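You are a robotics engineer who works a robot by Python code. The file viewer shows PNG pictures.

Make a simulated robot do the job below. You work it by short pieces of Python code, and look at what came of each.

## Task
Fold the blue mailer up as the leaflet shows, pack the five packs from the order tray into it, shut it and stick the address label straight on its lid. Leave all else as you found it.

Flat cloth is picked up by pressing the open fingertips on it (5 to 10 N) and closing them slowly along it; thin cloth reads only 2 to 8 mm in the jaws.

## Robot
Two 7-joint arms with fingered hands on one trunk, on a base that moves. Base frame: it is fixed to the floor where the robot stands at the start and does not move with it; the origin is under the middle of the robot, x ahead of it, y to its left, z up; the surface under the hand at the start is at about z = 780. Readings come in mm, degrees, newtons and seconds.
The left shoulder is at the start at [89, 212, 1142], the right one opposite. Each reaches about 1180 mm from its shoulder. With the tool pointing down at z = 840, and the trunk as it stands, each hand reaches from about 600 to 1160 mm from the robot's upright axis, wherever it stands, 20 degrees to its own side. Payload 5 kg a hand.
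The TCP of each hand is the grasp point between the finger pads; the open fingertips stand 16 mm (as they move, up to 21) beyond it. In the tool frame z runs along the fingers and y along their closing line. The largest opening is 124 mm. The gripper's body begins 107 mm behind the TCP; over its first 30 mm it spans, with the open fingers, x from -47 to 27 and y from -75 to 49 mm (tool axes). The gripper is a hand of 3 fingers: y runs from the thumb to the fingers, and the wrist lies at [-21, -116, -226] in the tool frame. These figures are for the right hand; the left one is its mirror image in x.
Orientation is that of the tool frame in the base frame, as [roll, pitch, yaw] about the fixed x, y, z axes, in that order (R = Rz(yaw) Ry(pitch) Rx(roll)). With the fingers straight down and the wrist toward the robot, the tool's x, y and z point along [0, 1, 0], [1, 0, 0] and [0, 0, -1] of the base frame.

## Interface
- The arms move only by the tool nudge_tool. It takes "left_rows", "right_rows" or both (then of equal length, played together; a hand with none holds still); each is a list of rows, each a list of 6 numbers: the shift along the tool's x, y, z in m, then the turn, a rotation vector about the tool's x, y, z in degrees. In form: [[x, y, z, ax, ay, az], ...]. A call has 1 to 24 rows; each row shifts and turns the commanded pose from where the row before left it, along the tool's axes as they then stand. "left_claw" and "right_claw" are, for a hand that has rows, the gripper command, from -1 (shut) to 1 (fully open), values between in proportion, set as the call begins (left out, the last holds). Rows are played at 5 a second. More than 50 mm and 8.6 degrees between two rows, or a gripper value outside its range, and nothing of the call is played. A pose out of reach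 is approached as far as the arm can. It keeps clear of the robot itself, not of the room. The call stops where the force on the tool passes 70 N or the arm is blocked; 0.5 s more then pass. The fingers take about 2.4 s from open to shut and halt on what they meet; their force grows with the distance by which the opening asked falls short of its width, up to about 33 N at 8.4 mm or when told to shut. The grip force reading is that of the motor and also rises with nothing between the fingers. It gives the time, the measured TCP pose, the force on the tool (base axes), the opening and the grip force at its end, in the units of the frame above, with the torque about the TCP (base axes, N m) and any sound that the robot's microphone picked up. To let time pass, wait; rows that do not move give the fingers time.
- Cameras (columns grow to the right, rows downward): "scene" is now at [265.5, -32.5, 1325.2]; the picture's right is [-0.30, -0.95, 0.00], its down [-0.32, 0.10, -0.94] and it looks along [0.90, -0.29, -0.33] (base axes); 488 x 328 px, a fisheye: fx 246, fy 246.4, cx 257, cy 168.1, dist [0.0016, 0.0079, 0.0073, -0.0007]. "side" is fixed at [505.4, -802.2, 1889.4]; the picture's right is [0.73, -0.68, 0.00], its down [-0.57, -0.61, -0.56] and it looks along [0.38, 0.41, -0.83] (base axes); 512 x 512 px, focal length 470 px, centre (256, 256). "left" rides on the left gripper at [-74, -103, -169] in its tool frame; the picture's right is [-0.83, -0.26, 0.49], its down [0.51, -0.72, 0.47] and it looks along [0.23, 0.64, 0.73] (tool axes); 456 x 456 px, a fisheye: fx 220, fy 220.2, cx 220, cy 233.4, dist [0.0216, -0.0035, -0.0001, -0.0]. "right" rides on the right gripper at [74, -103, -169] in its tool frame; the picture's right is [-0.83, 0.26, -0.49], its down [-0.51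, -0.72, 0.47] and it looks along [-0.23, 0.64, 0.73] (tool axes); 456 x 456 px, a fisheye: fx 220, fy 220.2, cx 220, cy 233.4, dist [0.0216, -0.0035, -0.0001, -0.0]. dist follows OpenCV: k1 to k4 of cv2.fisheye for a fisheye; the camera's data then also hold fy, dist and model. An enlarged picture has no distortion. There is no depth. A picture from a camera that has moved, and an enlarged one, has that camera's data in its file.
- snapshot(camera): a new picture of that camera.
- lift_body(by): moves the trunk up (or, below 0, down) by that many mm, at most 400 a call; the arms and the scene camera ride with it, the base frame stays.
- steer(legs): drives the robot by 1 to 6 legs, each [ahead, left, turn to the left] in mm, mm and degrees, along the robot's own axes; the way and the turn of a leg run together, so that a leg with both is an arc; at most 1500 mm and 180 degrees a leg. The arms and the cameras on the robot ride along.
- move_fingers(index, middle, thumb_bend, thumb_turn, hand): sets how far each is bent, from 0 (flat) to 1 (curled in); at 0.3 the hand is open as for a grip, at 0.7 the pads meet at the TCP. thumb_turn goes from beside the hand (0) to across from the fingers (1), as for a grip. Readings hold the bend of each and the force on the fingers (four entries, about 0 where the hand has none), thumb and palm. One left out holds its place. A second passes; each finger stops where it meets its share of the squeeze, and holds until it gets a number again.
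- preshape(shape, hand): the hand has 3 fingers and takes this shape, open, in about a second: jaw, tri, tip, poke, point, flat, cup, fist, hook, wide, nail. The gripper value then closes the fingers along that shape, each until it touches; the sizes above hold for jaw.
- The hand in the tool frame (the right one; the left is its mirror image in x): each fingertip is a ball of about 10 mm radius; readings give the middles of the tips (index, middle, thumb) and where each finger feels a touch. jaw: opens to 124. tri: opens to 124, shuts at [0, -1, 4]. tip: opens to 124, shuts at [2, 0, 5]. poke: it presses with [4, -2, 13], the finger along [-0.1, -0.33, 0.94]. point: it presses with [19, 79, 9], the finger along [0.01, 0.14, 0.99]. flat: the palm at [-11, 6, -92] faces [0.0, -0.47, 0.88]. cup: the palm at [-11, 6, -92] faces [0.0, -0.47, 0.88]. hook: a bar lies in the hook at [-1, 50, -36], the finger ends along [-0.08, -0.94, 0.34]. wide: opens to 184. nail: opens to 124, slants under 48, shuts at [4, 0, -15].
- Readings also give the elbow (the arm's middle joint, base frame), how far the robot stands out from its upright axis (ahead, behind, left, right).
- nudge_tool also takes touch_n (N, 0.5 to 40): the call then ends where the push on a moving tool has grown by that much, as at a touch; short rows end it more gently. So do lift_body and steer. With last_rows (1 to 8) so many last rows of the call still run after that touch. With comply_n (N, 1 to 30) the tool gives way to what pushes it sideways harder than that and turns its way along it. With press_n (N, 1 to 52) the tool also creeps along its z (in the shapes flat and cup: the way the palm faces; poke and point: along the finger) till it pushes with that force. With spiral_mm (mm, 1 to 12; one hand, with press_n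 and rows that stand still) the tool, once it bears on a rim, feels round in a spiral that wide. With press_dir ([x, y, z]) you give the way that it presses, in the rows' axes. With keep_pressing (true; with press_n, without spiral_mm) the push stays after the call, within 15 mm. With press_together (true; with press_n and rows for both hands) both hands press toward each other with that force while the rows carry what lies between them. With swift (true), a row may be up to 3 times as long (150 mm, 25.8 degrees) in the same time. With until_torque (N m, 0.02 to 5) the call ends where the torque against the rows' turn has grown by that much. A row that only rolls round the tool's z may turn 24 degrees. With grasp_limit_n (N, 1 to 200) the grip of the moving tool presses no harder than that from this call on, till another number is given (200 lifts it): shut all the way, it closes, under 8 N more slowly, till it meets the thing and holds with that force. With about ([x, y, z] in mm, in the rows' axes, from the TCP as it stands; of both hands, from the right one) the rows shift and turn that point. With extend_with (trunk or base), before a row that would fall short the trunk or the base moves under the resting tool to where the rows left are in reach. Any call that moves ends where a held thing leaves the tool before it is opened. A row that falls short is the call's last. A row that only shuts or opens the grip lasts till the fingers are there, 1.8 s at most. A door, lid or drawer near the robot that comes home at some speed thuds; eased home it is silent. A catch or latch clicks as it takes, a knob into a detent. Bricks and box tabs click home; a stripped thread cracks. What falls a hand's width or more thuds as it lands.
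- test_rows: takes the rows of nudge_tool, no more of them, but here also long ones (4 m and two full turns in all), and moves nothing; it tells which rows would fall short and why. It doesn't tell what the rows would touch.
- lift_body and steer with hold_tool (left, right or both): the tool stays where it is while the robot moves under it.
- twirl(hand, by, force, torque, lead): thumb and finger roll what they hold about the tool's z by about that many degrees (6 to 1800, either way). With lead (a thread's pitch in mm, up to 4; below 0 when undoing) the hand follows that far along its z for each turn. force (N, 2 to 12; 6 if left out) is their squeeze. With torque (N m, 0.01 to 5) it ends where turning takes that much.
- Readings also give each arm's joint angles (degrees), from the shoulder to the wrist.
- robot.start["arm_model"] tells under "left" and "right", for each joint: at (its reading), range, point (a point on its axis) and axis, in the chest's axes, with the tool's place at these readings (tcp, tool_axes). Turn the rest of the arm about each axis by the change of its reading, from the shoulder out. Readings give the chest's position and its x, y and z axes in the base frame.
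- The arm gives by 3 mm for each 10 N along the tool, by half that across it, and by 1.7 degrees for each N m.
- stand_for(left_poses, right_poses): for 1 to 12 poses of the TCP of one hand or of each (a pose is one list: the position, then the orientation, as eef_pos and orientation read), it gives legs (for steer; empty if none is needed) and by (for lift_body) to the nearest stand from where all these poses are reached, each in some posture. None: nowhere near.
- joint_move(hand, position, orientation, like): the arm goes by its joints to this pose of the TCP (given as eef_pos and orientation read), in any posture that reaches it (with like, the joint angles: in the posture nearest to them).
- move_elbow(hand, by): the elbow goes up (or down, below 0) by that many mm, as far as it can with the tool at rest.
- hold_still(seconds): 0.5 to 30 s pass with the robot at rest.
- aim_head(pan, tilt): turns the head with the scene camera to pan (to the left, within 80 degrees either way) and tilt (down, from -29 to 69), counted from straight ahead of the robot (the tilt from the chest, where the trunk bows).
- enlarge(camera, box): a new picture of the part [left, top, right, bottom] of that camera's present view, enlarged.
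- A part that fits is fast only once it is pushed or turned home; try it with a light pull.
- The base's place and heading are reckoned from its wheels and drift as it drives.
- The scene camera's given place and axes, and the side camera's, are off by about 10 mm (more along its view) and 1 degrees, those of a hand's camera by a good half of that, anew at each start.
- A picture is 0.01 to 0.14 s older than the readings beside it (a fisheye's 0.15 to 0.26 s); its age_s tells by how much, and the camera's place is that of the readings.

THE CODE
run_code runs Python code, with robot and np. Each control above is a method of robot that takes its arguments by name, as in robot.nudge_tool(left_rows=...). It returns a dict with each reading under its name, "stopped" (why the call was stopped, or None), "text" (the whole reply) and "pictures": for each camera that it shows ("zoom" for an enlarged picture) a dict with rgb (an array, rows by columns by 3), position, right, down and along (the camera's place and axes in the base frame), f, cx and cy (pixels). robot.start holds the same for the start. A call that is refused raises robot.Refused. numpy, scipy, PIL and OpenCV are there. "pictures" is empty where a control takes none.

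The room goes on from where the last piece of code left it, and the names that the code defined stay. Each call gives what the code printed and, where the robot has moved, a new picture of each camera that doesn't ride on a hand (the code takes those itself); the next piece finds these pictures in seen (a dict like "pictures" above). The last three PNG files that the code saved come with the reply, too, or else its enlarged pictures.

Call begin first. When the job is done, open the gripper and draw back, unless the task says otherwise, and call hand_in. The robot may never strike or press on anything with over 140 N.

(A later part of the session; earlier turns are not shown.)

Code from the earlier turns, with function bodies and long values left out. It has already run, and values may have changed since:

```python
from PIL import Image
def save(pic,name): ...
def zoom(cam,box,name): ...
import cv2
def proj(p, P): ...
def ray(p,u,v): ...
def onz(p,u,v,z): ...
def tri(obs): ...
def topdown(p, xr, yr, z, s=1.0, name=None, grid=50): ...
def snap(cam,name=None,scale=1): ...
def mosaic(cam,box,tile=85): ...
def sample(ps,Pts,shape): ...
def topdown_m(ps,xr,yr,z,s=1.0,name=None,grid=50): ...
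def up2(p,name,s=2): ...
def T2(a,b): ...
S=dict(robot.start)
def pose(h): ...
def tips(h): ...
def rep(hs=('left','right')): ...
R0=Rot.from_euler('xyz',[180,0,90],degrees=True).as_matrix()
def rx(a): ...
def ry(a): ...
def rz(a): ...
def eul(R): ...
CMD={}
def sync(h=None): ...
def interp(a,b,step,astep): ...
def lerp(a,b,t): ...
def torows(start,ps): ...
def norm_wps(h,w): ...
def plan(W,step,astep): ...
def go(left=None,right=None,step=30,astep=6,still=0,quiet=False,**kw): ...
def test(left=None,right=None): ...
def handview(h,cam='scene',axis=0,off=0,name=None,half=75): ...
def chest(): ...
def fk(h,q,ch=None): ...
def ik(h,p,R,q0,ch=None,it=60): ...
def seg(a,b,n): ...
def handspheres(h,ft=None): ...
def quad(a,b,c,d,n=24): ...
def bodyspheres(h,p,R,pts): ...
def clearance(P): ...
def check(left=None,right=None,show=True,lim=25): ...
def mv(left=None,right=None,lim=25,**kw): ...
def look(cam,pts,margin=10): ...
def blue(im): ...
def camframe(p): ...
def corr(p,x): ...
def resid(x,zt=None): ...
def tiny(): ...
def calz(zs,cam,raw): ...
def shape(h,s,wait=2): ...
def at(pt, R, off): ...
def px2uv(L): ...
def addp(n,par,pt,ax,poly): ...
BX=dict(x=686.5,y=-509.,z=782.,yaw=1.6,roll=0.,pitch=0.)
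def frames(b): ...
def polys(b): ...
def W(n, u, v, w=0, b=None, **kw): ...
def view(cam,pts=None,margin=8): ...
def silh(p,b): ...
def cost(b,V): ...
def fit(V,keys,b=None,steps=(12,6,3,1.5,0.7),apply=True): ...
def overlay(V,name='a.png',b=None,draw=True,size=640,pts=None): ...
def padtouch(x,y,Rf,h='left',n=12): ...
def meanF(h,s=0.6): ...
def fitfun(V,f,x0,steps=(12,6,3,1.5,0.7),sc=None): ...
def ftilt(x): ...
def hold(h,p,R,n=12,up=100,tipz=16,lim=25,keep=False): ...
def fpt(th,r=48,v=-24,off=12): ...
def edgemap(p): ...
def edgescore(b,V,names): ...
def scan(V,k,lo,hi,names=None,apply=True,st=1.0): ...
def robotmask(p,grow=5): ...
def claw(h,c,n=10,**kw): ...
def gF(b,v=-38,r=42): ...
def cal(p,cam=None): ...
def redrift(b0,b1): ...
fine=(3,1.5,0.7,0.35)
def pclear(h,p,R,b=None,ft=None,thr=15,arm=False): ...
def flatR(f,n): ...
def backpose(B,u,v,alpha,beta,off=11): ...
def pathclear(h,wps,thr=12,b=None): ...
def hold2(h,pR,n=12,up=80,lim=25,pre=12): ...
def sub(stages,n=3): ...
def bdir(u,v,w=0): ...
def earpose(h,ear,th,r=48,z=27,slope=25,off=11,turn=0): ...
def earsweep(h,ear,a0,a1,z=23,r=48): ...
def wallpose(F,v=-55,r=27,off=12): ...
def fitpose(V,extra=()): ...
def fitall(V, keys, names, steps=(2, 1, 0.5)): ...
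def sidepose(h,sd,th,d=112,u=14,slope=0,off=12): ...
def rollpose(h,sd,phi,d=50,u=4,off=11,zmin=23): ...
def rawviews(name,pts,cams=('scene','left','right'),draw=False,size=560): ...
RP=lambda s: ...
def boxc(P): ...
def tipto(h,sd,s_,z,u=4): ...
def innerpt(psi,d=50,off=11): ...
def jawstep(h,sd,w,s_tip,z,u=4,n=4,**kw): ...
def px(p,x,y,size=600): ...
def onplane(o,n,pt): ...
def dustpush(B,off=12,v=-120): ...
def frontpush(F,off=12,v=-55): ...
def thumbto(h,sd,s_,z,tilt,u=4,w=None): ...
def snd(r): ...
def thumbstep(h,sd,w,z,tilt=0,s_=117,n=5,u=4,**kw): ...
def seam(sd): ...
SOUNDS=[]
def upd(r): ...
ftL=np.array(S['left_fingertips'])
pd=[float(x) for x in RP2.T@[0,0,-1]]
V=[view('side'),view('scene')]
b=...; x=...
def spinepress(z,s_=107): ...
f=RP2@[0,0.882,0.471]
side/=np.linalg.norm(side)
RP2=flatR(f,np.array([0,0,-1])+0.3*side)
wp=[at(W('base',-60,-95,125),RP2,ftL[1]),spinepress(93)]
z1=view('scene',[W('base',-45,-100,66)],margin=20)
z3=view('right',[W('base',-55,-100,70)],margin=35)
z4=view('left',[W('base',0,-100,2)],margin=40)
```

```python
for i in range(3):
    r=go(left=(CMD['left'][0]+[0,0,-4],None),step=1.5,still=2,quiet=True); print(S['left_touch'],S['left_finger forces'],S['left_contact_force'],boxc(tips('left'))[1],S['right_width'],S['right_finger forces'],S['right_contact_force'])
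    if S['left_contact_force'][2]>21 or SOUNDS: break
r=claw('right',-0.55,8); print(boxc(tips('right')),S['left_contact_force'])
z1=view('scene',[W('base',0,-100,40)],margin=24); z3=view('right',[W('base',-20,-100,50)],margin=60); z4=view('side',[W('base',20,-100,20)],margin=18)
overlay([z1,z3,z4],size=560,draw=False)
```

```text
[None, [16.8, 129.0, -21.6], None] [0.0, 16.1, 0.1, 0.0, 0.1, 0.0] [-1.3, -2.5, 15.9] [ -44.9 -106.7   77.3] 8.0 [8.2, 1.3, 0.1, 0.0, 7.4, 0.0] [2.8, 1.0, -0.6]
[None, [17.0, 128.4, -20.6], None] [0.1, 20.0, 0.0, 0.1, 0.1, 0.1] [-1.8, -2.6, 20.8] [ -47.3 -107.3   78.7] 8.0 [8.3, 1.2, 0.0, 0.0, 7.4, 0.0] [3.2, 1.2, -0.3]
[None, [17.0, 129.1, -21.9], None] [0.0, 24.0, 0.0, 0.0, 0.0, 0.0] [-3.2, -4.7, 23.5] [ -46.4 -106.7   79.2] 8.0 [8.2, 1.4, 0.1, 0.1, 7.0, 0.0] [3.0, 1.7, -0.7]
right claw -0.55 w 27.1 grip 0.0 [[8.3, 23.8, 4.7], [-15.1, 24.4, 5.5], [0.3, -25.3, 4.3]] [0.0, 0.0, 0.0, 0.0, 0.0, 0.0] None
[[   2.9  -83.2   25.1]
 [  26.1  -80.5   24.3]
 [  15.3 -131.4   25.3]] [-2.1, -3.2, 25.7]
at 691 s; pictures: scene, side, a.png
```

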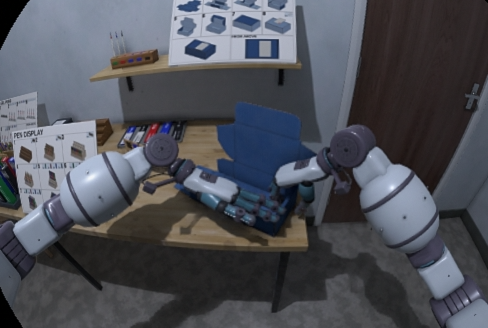

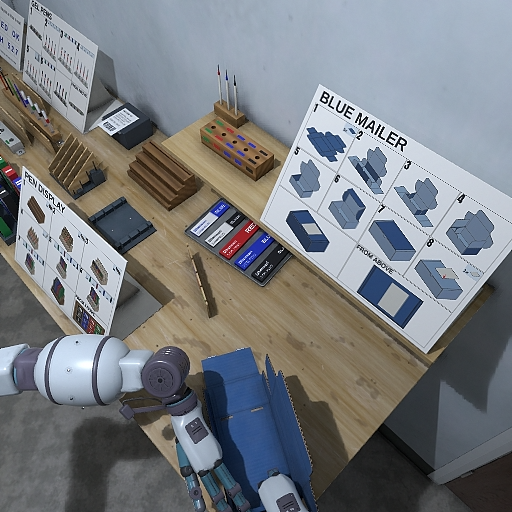

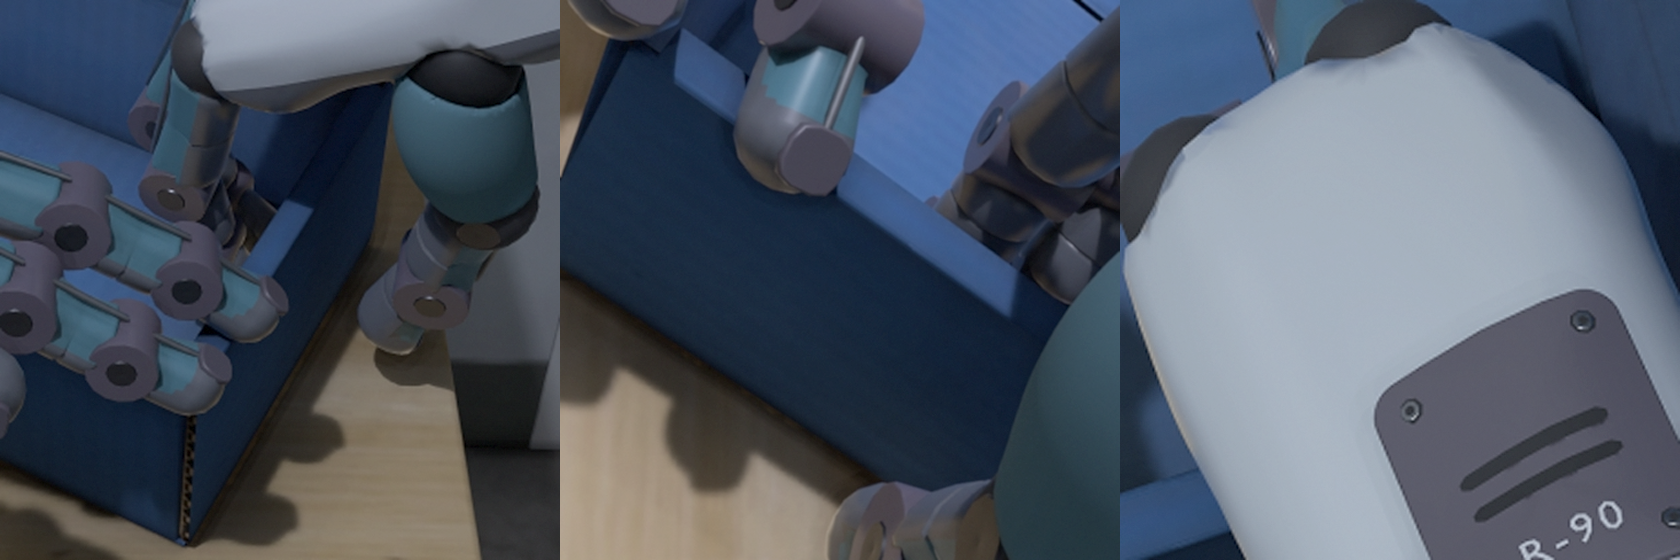

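```python
go(right=(CMD['right'][0]+bdir(6,0,110),None),step=8,touch_n=5,quiet=True); sync('right')
mv(right=[(CMD['right'][0]+bdir(0,-110,20),None)],lim=8,quiet=True)
z1=view('scene',[W('base',50,-100,50)],margin=14); z3=view('right',[W('base',0,-100,60)],margin=45); z4=view('side',[W('base',50,-100,60)],margin=12)
overlay([z1,z3,z4],size=560,draw=False); rep('left')
```

```text
t 695.0 stopped: None []
  left pos [ 522.7 -594.1  806.2] ori [165.8  14.9  -1. ] F [ 0.6 -1.8  3.4] T [-0.23, -0.08, -0.05] w 0.0 ff [0.1, 3.7, 0.0, 0.0, 0.0, 0.1] elbow [ 263.5 -136.7  965.2] q [ 81.6  48.9 -58.3 101.9 111.7 -67.5 -46.4]
at 695 s; pictures: scene, side, a.png
```

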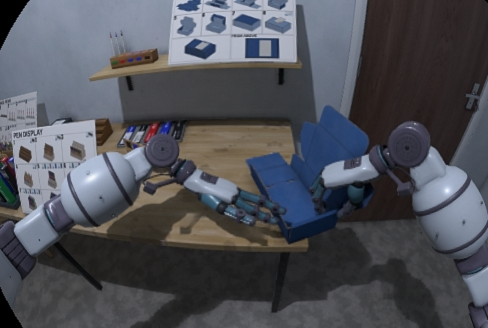

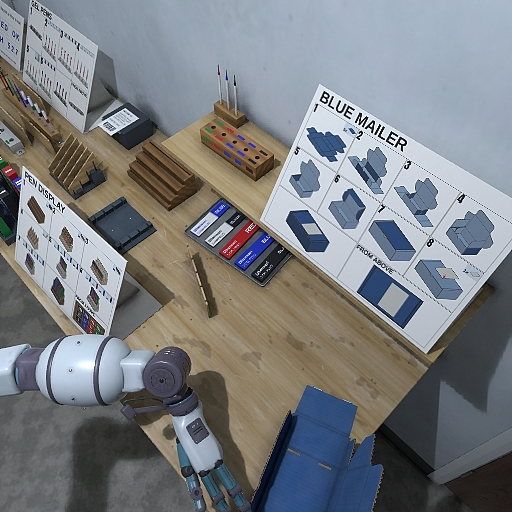

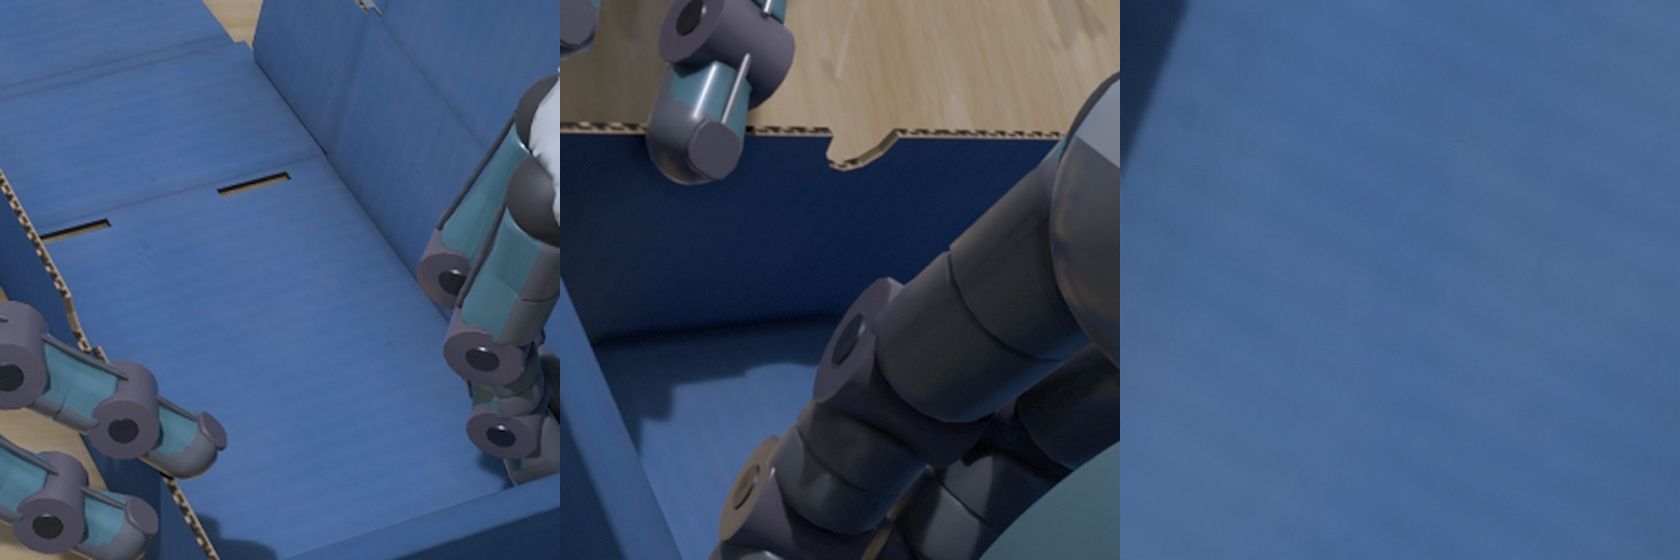

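```python
rep(); print(tips('right'),tips('left'),S['right_touch'],S['left_touch'])
BX.update(sR=90,pR=90,iR=90)
pts=[[x,y,z] for x in(480,850) for y in(-600,-930) for z in (780,1000)]
V=[view('side',pts),view('scene',pts),view('left',pts)]
best=None
for yw in(-55,-65,-75):
    x,b=fitfun(V,lambda x:dict(BX,x=x[0],y=x[1],yaw=x[2],B=x[3]),[620,-790,yw,86],steps=(24,12,6,3,1.5,0.7),sc=[1,1,.3,.3]); c=cost(b,V); print(x,c)
    if best is None or c<best[0]: best=(c,b)
BX.update(best[1]); overlay(V,size=560); print(boxc(tips('right')),boxc(tips('left')))
```

```text
t 695.0 stopped: None []
  left pos [ 522.7 -594.1  806.2] ori [165.8  14.9  -1. ] F [ 0.6 -1.8  3.4] T [-0.23, -0.08, -0.05] w 0.0 ff [0.1, 3.7, 0.0, 0.0, 0.0, 0.1] elbow [ 263.5 -136.7  965.2] q [ 81.6  48.9 -58.3 101.9 111.7 -67.5 -46.4]
  right pos [ 555.2 -841.3  856.8] ori [179.9   0.2 158.2] F [ 1.8  3.2 -0.1] T [-0.06, 0.0, -0.1] w 30.0 ff [2.7, 0.0, 0.0, 0.0, 2.1, 0.0] elbow [  218.5 -1191.3   876.9] q [ 65.8  39.6 -26.5 114.7  72.7 -86.6 -23. ]
[[ 555.8 -817.2  851.6]
 [ 578.3 -824.3  851.4]
 [ 546.  -864.5  854. ]] [[ 519.1 -698.2  859. ]
 [ 549.2 -716.9  857.5]
 [ 491.3 -646.1  890.1]] [[14.9, 17.4, 6.9], None, [-7.3, -18.2, 3.8]] [None, [15.5, 126.7, -20.7], None]
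[ 631.4 -760.   -66.3   78.9] -72510.625
[ 630.5 -760.5  -66.4   78.9] -72495.484
[ 630.1 -760.7  -66.3   78.8] -72488.8
[[  22.1  -92.1   69.6]
 [  37.5  -74.4   69.4]
 [  61.5 -120.1   72. ]] [[-101.6  -78.    77. ]
 [ -72.5  -57.9   75.5]
 [-160.5  -82.6  108.1]]
at 695 s; pictures: a.png
```

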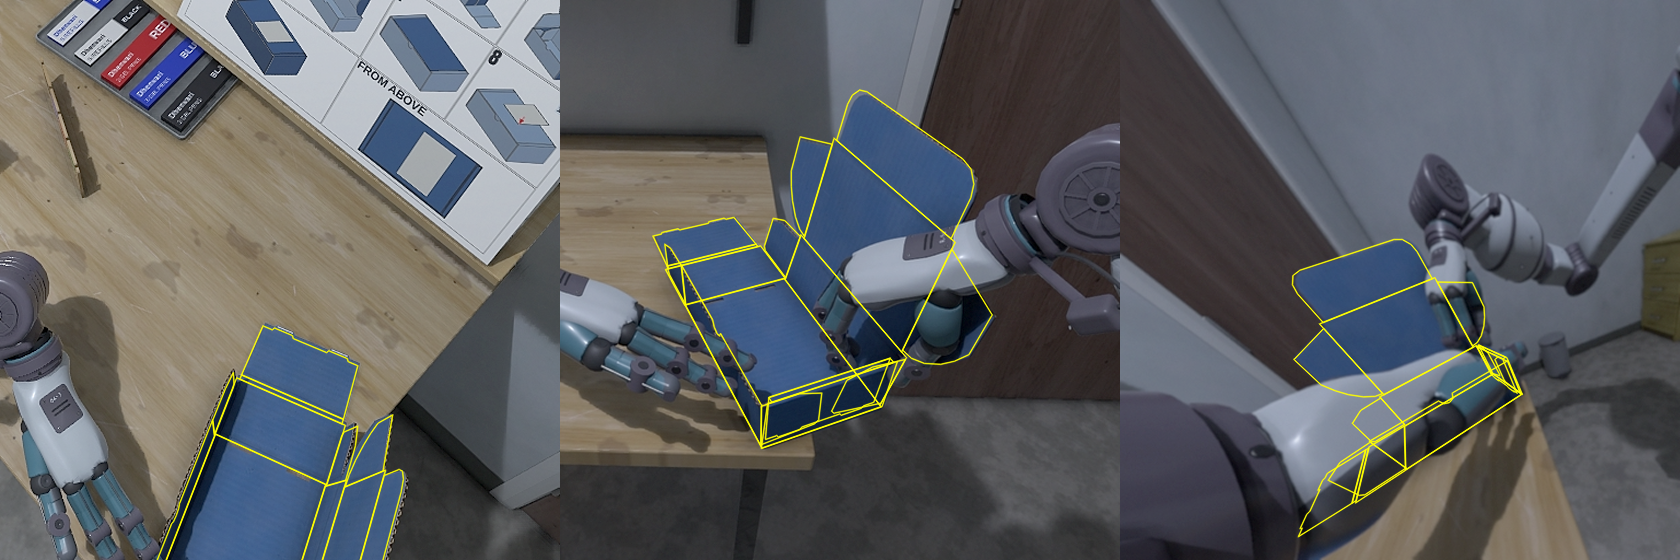

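```python
print(CMD['left'][0]-pose('left')[0])
r=go(left=(CMD['left'][0]+[0,0,-2.5],None),step=1,still=2); print(S['left_touch'])
sync('right')
RJ=rz(BX['yaw']+90)@R0
g1=(W('base',22,-104,73),RJ); g2=(W('base',15,-104,38),RJ)
if check(right=[g1,g2],lim=5):
    r=go(right=[g1],step=4,astep=3,touch_n=5); print(S['right_finger forces'],S['left_contact_force'],boxc(tips('right')))
V=[view('side',pts),view('scene',pts)]; fit(V,['yaw','x','y','B'],steps=fine); overlay(V,size=560,pts=tips('right'))
```

```text
[-1.9  2.1 -9. ]
t 696.5 stopped: None []
  left pos [ 523.8 -594.9  805.3] ori [165.3  14.9  -1.2] F [ 0.2 -3.9  4.2] T [-0.36, -0.12, -0.05] w 0.0 ff [0.0, 6.0, 0.0, 0.0, 0.0, 0.1] elbow [ 261.  -137.4  964.5] q [ 81.3  48.9 -58.1 101.7 112.  -67.3 -47. ]
   err left [ 3.  -2.9 10.6] 4.9
[None, [15.2, 124.3, -21.4], None]
check: every row is in reach {('both', 'hands'): (57, 'middle', 'index')} {'right': (array([ 58.,  36., -30., 127.,  37., -88.,  24.]), 0, array([  184., -1169.,   831.]))}
t 700.0 stopped: None []
  right pos [ 543.9 -822.2  855.2] ori [-179.9    0.   113.6] F [ 0.8  0.8 -0.4] T [-0.02, -0.01, 0.0] w 27.3 ff [0.0, 0.0, 0.1, 0.1, 0.0, 0.1] elbow [  200.4 -1165.    837.4] q [ 61.   35.7 -27.8 127.5  39.4 -92.6  23.6]
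   err right [-1.  -0.3  0.2] 0.1
[0.0, 0.0, 0.1, 0.1, 0.0, 0.1] [0.2, -0.7, -0.1] [[  13.8  -80.5   68. ]
 [  37.7  -81.3   68.3]
 [  22.  -129.6   71.3]]
{'yaw': np.float64(-69.7), 'x': np.float64(625.3), 'y': np.float64(-754.5), 'B': np.float64(79.9)}
at 700 s; pictures: scene, side, a.png
```

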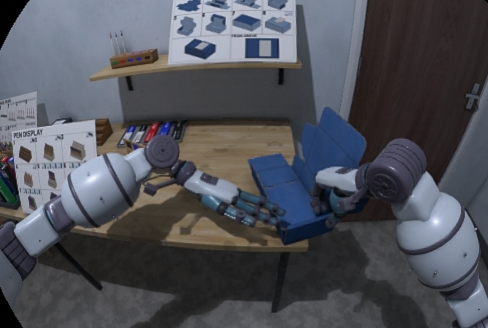

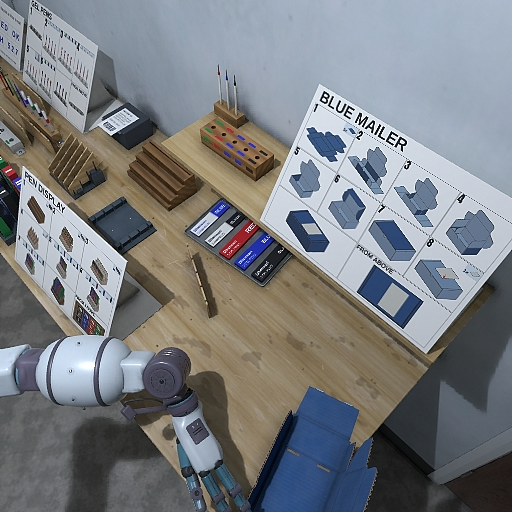

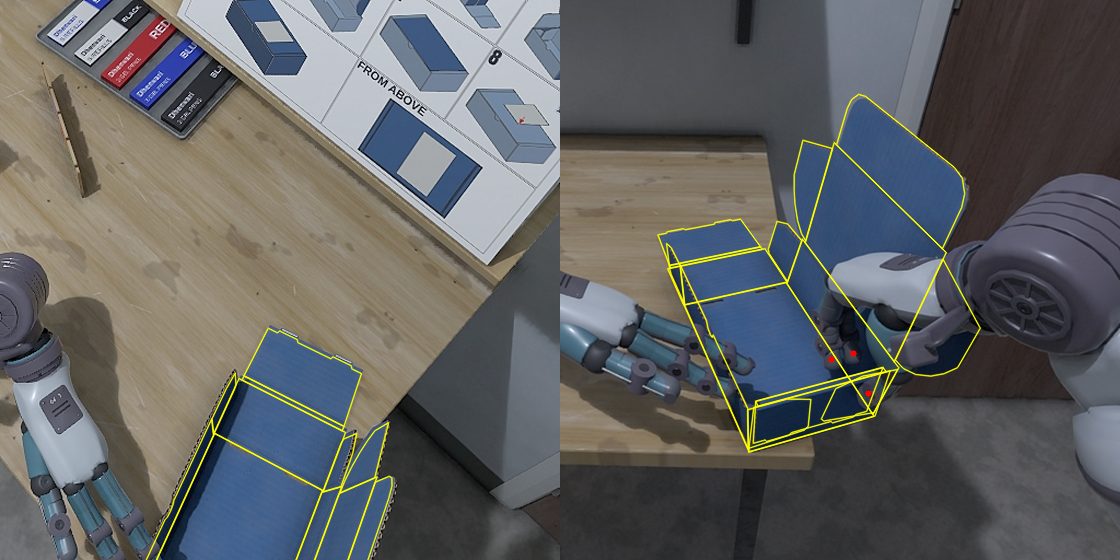

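```python
for k in BX: BX[k]=float(BX[k])
print(boxc(tips('right')),boxc(tips('left')),S['left_finger forces'])
RJ=rz(BX['yaw']+90)@R0
g1=(W('base',22,-104,72),RJ); g2=(W('base',20,-104,40),RJ)
r=go(right=[g1,g2],step=4,astep=2,touch_n=3); print(S['right_finger forces'],boxc(tips('right')))
if boxc(tips('right'))[:,2].max()<55:
    r=claw('right',-1,10,grasp_limit_n=20); print(boxc(tips('right'))); rep()
V=[view('side',pts),view('scene',pts)]; fit(V,['yaw','x','y','B'],steps=fine); overlay(V,size=500,pts=tips('right')); print(boxc(tips('left')))
```

```text
[[  25.7  -75.7   68. ]
 [  49.6  -75.2   68.3]
 [  36.8 -124.3   71.3]] [[ -88.7  -80.5   75.4]
 [ -61.8  -59.1   70. ]
 [-147.6  -89.1  105. ]] [0.1, 0.9, 0.0, 0.1, 0.0, 0.1]
t 703.0 stopped: None []
  right pos [ 534.1 -809.7  821. ] ori [-179.9   -0.1  110.5] F [0.1 0.3 1. ] T [0.0, 0.01, 0.01] w 28.9 ff [0.2, 0.1, 0.1, 0.0, 0.0, 0.0] elbow [  186.  -1160.4   822.8] q [ 57.6  34.8 -29.9 128.3  33.6 -91.3  26.9]
   err right [-0.6 -0.3 -1. ] 0.2
[0.2, 0.1, 0.1, 0.0, 0.0, 0.0] [[  12.   -81.2   35.4]
 [  35.8  -80.8   34. ]
 [  20.3 -129.2   37.1]]
right claw -1 w 15.8 grip 20.1 [[8.6, 15.4, 3.0], [-15.4, 16.1, 3.9], [-0.3, -13.0, 2.5]] [9.0, 5.2, 0.0, 0.0, 14.6, 0.0] None
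[[  11.5  -89.4   35.9]
 [  35.5  -88.6   35. ]
 [  20.4 -117.8   36.4]]
t 706.0 stopped: None []
  left pos [ 521.9 -595.   803.2] ori [165.9  14.8  -1.1] F [-0.1  0.8  1. ] T [-0.04, 0.0, -0.01] w 0.0 ff [0.4, 0.2, 0.0, 0.0, 0.0, 0.0] elbow [ 265.4 -135.8  964. ] q [ 81.4  48.9 -58.3 101.8 111.5 -67.3 -46.6]
  right pos [ 534.  -809.8  820.9] ori [-179.9    0.   110.5] F [-0.2  0.2  0.9] T [0.02, 0.0, 0.0] w 15.8 ff [9.0, 5.2, 0.0, 0.0, 14.6, 0.0] elbow [  186.  -1160.4   822.8] q [ 57.6  34.8 -29.9 128.3  33.6 -91.3  26.9]
{'yaw': -68.6, 'x': 624.9, 'y': -752.2, 'B': 80.6}
[[ -87.1  -81.1   75.7]
 [ -59.9  -58.6   71.7]
 [-147.1  -86.9  104.9]]
at 706 s; pictures: scene, side, a.png
```

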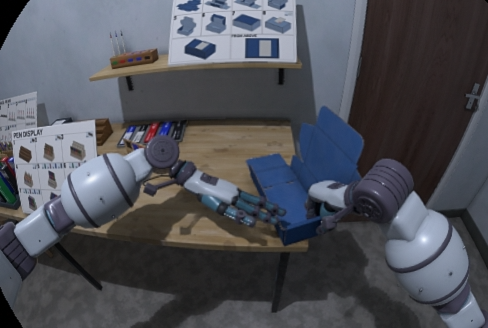

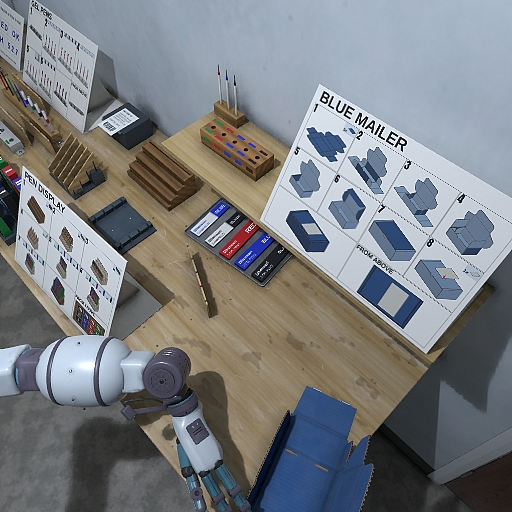

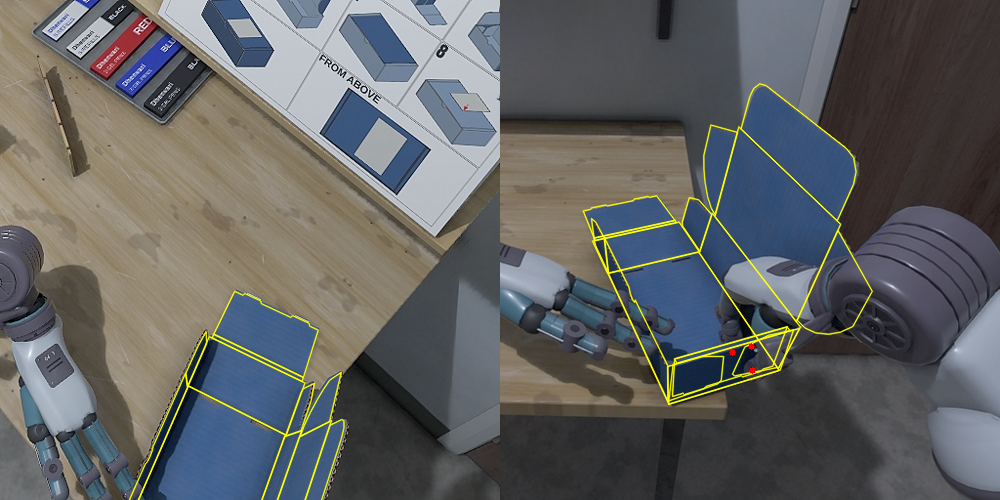

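```python
_go=go
def go(left=None,right=None,soft=False,**kw):
    r=_go(left,right,**kw)
    if r['stopped'] and not soft:
        rep(); raise RuntimeError('STOPPED: '+str(r['stopped']))
    return r
sync('left')
go(left=(CMD['left'][0]+[0,0,70],None),step=8,quiet=True); sync('left')
mv(left=[(CMD['left'][0]+[-60,120,60],None),([430,-420,960],rz(-40)@R0)],quiet=True)
def carry(h,x,y,yaw,n=8):
    p,R=CMD[h]; c0=np.array([BX['x'],BX['y'],0]); out=[]
    for t in np.linspace(0,1,n+1)[1:]:
        D=rz((yaw-BX['yaw'])*t); c=c0+(np.array([x,y,0])-c0)*t; out.append((c+D@(p-c0),D@R))
    return out
wp=carry('right',632,-670,-62,3); mv(right=wp,step=8,astep=3,touch_n=8,quiet=True); BX.update(x=632,y=-670,yaw=-62)
wp=carry('right',640,-590,-25,6); mv(right=wp,step=8,astep=3,touch_n=8); BX.update(x=640,y=-590,yaw=-25)
V=[view('side'),view('scene'),view('left')]; fit(V,['yaw','x','y','B']); fit(V,['yaw','x','y','B'],steps=fine); overlay(V,size=560)
```

```text
t 719.0 stopped: None []
  right pos [ 613.9 -692.6  821.6] ori [-179.9   -0.1  153.9] F [0.3 0.  0.5] T [0.02, 0.01, -0.02] w 14.8 ff [9.1, 5.1, 0.0, 0.0, 14.5, 0.0] elbow [  294.9 -1084.5   857. ] q [ 73.   25.2 -38.9 104.9  58.7 -82.8 -14.2]
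   err right [-0.1  1.  -0.4] 0.1
{'yaw': -28.4, 'x': 644.5, 'y': -593.7, 'B': 80.6}
{'yaw': -28.4, 'x': 644.1, 'y': -593.4, 'B': 80.6}
at 719 s; pictures: scene, side, a.png
```

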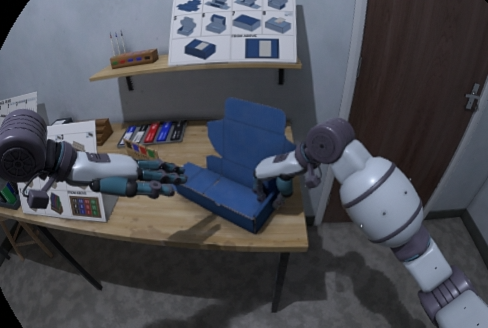

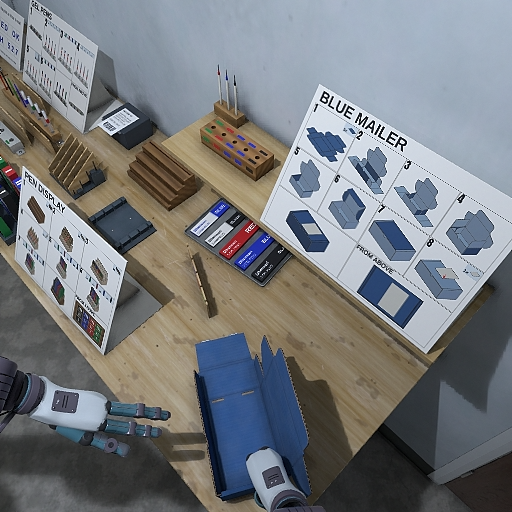

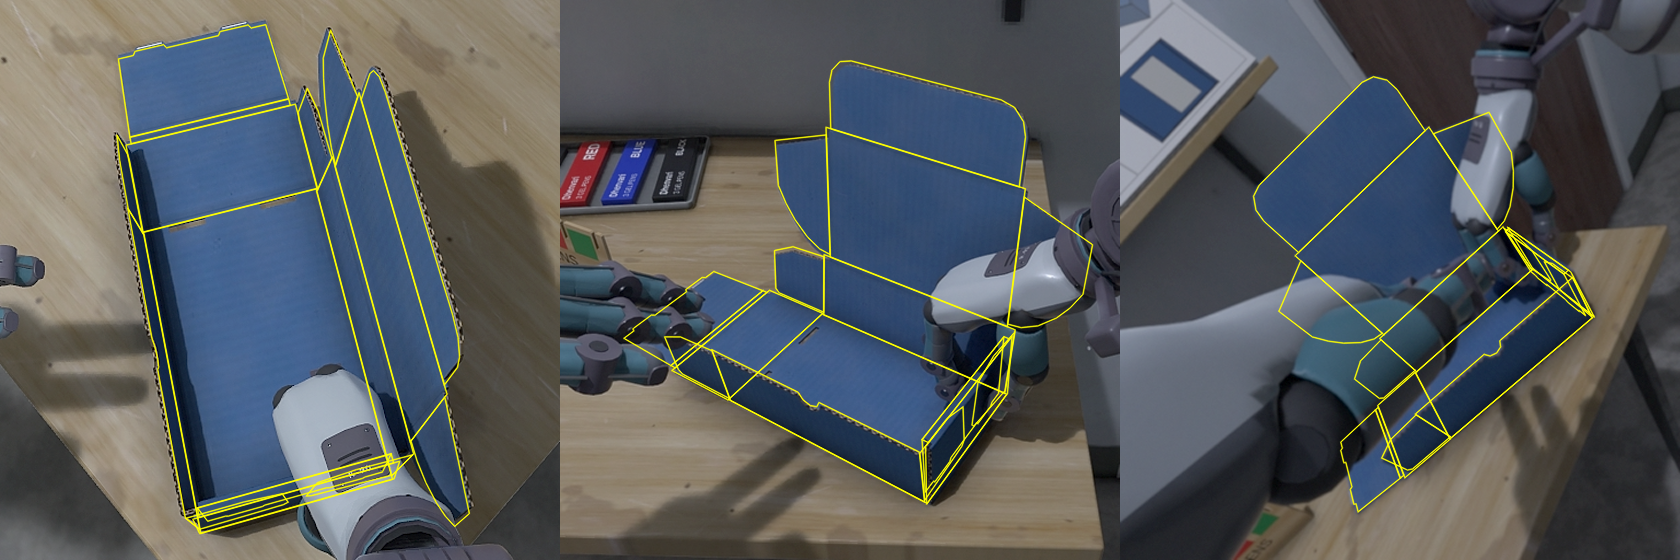

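```python
r=claw('right',-0.45,8); print(boxc(tips('right')))
RL=rz(BX['yaw']-62)@ry(25)@R0; hl=at(W('base',20,25,40),RL,ftL[1])
wp=[(hl[0]+[0,0,90],RL),hl]; print(pathclear('left',wp,20)); mv(left=wp,quiet=True,touch_n=5,step=20)
z1=view('left',[W('base',u,-100,z) for u in(-66,66) for z in(0,72)],margin=4); z2=view('left',[W('base',-36,-100,2)],margin=8); z3=view('scene',[W('base',-66,-100,60)],margin=8)
overlay([z1,z2,z3],size=600,draw=False)
```

```text
right claw -0.45 w 31.8 grip 0.1 [[8.0, 26.1, 4.6], [-15.7, 27.1, 3.7], [0.3, -28.4, 4.4]] [0.1, 0.1, 0.0, 0.1, 0.0, 0.0] None
[[  11.5  -76.1   35.4]
 [  35.1  -74.1   36.2]
 [  21.4 -130.2   35.7]]
{}
at 735 s; pictures: scene, side, a.png
```

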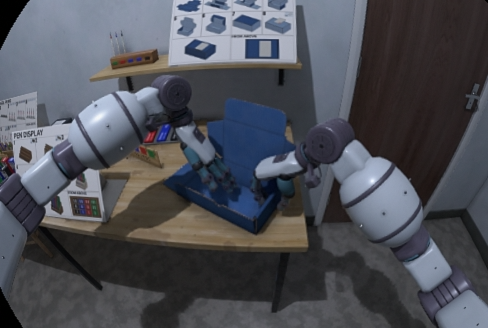

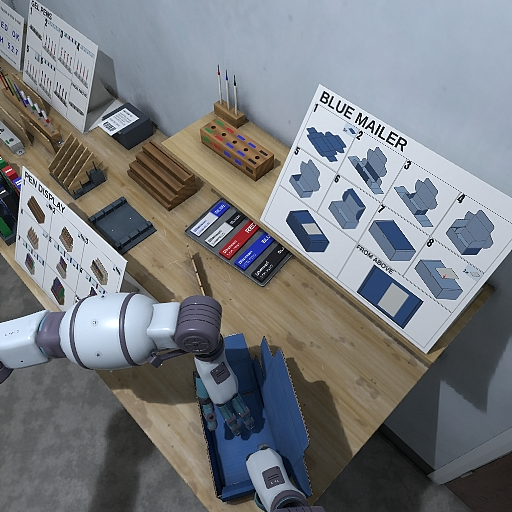

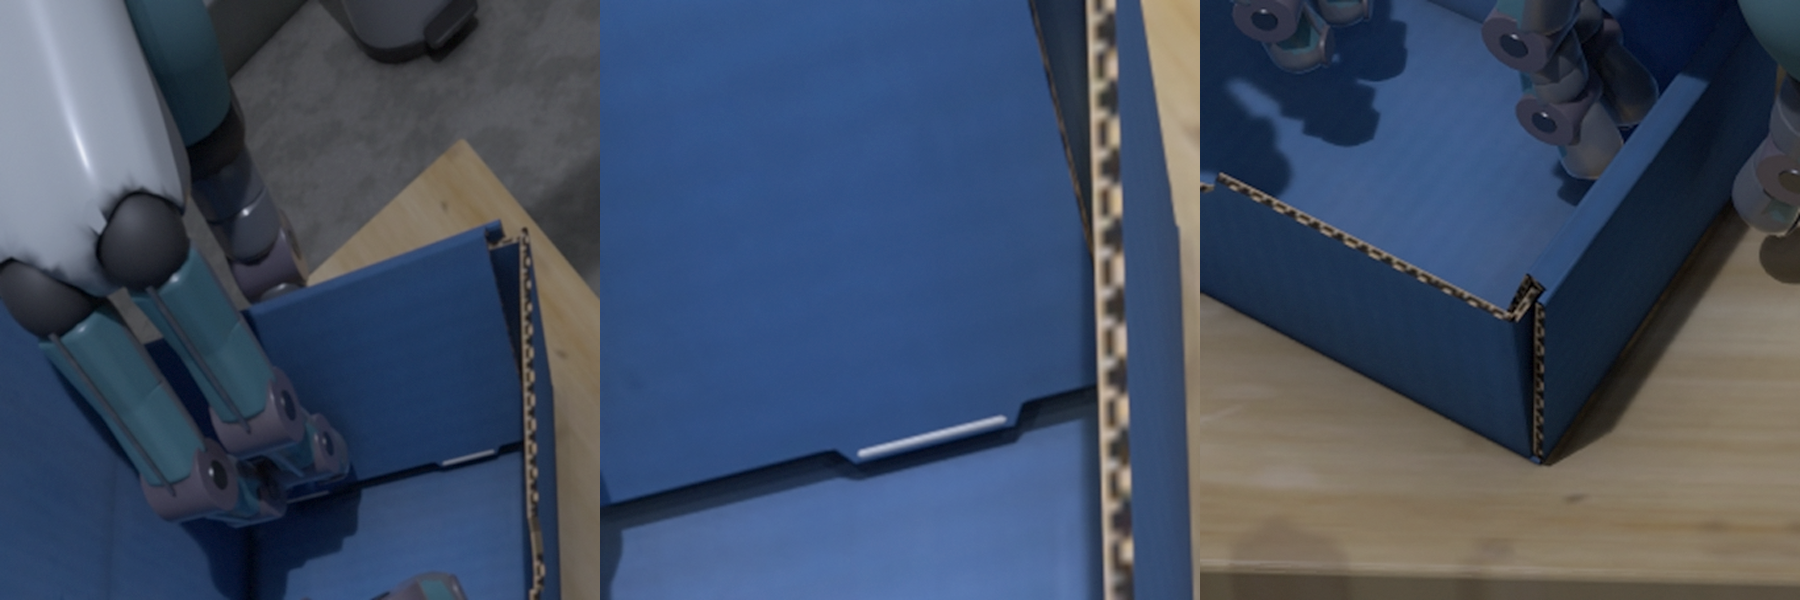

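```python
mv(left=[(CMD['left'][0]+[0,0,110],None),([450,-400,960],rz(-40)@R0)],quiet=True,step=20)
def boxmap(ps,ur,vr,z,s=10,name=None,grid=5):
    us=np.arange(ur[1],ur[0],-1/s); vs=np.arange(vr[1],vr[0],-1/s); U,Vv=np.meshgrid(us,vs,indexing='ij')
    P=np.stack([U.ravel(),Vv.ravel(),np.full(U.size,z)],-1)@rz(BX['yaw']).T+[BX['x'],BX['y'],782]
    im=sample(ps,P,U.shape); im=(255*(im/255.)**0.7).astype(np.uint8)
    for v in np.arange(np.ceil(vr[0]/grid)*grid,vr[1],grid):
        c=int(round((vr[1]-v)*s)); cv2.line(im,(c,0),(c,8),(255,255,0),1); cv2.putText(im,str(int(v)),(c-12,20),0,0.4,(255,255,0),1)
    for u in np.arange(np.ceil(ur[0]/grid)*grid,ur[1],grid):
        r_=int(round((ur[1]-u)*s)); cv2.line(im,(0,r_),(8,r_),(255,255,0),1); cv2.putText(im,str(int(u)),(10,r_+4),0,0.4,(255,255,0),1)
    if name: Image.fromarray(im).save(name)
    return im
zs=[view('side',[W('base',30,v,0)],margin=42) for v in (125,215)]
boxmap(zs,(10,80),(85,270),0.8,s=9,name='a.png')
```

```text
at 739 s; pictures: scene, side, a.png
```

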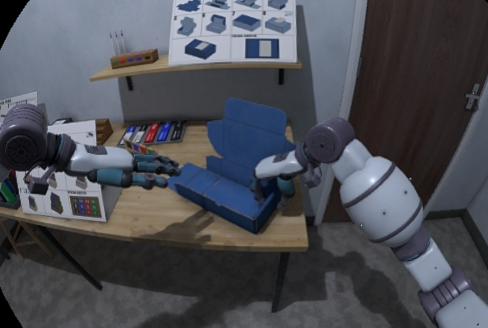

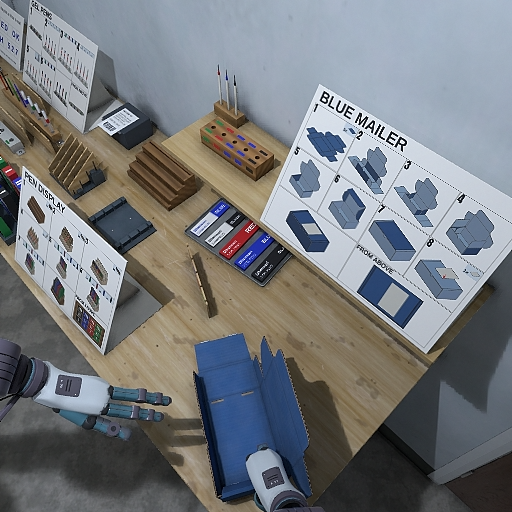

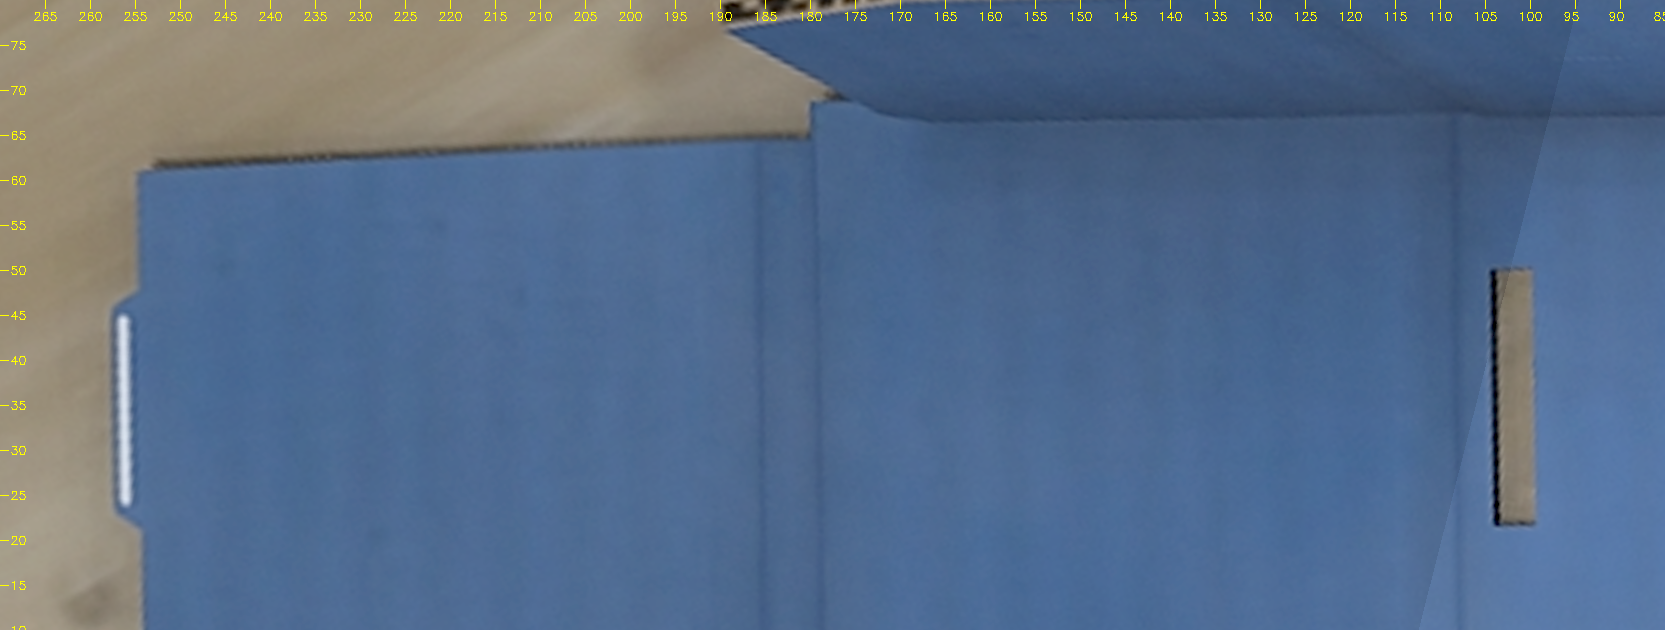

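```python
sync('right')
r=go(right=(CMD['right'][0]+[0,0,75],None),step=8,touch_n=4); print(boxc(tips('right')))
def endview(h,sd,z=38):
    s=1 if sd=='L' else -1
    return (W('base',0,s*178,z),rz(BX['yaw'])@ry(-35)@R0)
e=endview('right','R')
wp=[(CMD['right'][0]+bdir(-30,-110,20),None),(e[0]+bdir(-30,-30,70),e[1]),e]
BX.update(sR=88,pR=50,iR=115)
print(pathclear('right',wp,20)); mv(right=wp,quiet=True,step=20,lim=15)
z1=view('right',[W('base',-65,-100,62)],margin=30); z2=view('right',[W('base',-65,-100,40)],margin=70)
overlay([z1,z2],size=700,draw=False)
```

```text
t 742.4 stopped: None []
  right pos [ 612.7 -693.1  896.1] ori [180.   -0.1 153.9] F [-0.4  1.1 -0.2] T [-0.01, -0.03, 0.01] w 31.8 ff [0.0, 0.0, 0.0, 0.0, 0.1, 0.0] elbow [  326.7 -1080.6   884.5] q [ 78.4  24.5 -37.2 106.9  61.9 -88.6 -10.3]
   err right [ 1.2  1.  -0.9] 0.0
[[  10.7  -76.9  109.5]
 [  34.4  -75.   110.4]
 [  20.6 -131.1  109.7]]
{}
at 749 s; pictures: scene, side, a.png
```

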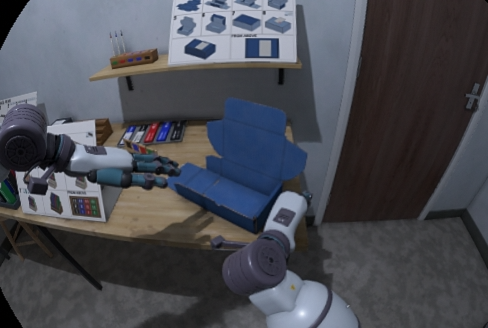

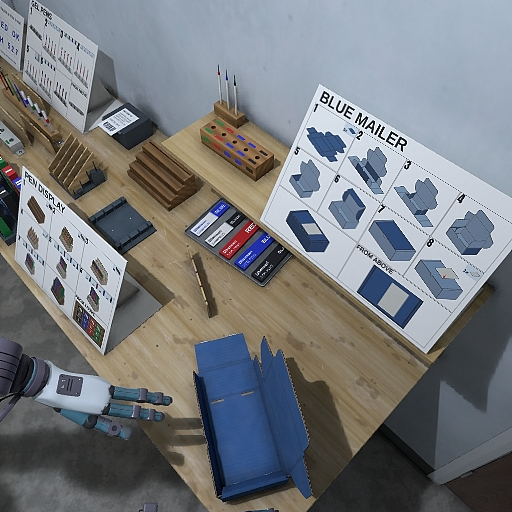

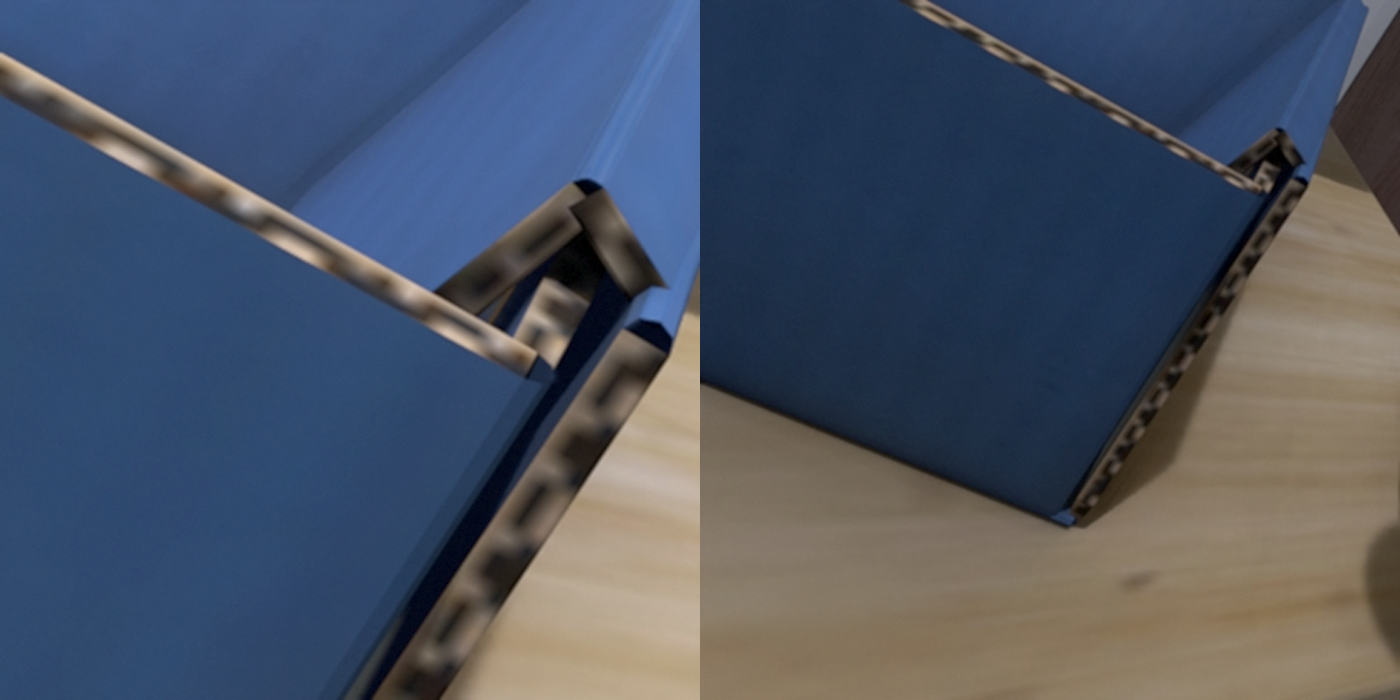

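```python
def hold2(h,pR,n=12,up=80,lim=25,pre=12):
    p,R=pR
    mv(**{h:[(p+[0,0,up],R),(p+[0,0,pre],R)]},quiet=True,lim=lim,step=20)
    go(**{h:(p+[0,0,-10],R)},step=2,touch_n=3,quiet=True,soft=True)
    pd=[float(x) for x in R.T@[0,0,-1]]
    go(**{h:(None,None)},still=7,press_n=n,press_dir=pd,quiet=True); sync(h); print('hold',h,S[h+'_contact_force'],boxc(tips(h)).round(0).tolist())
def refit(cams=('side','scene'),keys=('yaw','x','y','B')):
    V=[view(c) for c in cams]; ks=list(keys); sc=[0.3 if k in('yaw','B') else 1 for k in ks]
    x,b=fitfun(V,lambda x:dict(BX,**{k:float(v) for k,v in zip(ks,x)}),[BX[k] for k in ks],steps=(6,3,1.5,0.7),sc=sc); BX.update(b); print({k:round(BX[k],1) for k in ks}); return V
mv(right=[(e[0]+bdir(-30,-30,70),e[1]),(W('base',0,-240,150),rz(BX['yaw']+90)@R0)],quiet=True,step=20,lim=15)
V=refit(); scan(V,'F',70,100,['F','eFL'],st=0.5)
RL=rz(BX['yaw']-62)@ry(25)@R0; hl=at(W('base',28,5,8),RL,ftL[1]); print(pathclear('left',[(hl[0]+[0,0,110],RL),hl],15))
hold2('left',hl,n=14,up=110)
claw('right',0,6,grasp_limit_n=200); ft=np.array(S['right_fingertips']); RJ=rz(BX['yaw']+90)@R0
d0=dustpush(BX['B'],off=35)
wp=[(d0[0]+bdir(0,-75,0),RJ),d0]; print(pathclear('right',wp,15)); mv(right=wp,quiet=True,step=15,lim=10)
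go(right=dustpush(94),step=3,touch_n=4,soft=True); print(S['right_finger forces'],S.get('right_touch'))
BX['B']=92; V=refit(keys=('yaw','x','y','B','lid'))
go(right=d0,step=3,quiet=True); BX.update(B=88,lid=3); V=refit(); overlay(V,size=500)
```

```text
{'yaw': -27.9, 'x': 643.8, 'y': -593.5, 'B': 80.7}
F 84.5 per view [85. 84.] [1.5 2. ]
{'base:middle': -4, 'F:thumb': 13, 'base:index': 7}
hold left [-0.4, 2.3, 11.6] [[-1.0, -7.0, 17.0], [30.0, -1.0, 8.0], [-50.0, 8.0, 63.0]]
right claw 0 w 58.6 grip 0.1 [[7.9, 40.7, 5.9], [-16.3, 41.3, 5.2], [0.6, -41.6, 3.5]] [0.0, 0.0, 0.1, 0.0, 0.0, 0.0] None
{}
t 771.4 stopped: None []
  right pos [ 639.5 -768.3  912.6] ori [-179.9    0.2  152.2] F [ 2.  -0.6 -0.4] T [0.0, 0.02, -0.09] w 62.3 ff [2.5, 0.0, 0.0, 0.1, 0.1, 0.0] elbow [  309.6 -1086.5   875.8] q [ 75.7  24.7 -26.7 104.4  62.  -94.5 -17.6]
   err right [ 3.5  2.9 -1.2] 0.3
[2.5, 0.0, 0.0, 0.1, 0.1, 0.0] [[18.5, 49.3, -11.9], None, None]
{'yaw': -27.7, 'x': 644.0, 'y': -598.1, 'B': 92.1, 'lid': 7.1}
{'yaw': -28.0, 'x': 643.6, 'y': -596.4, 'B': 90.8}
at 775 s; pictures: scene, side, a.png
```

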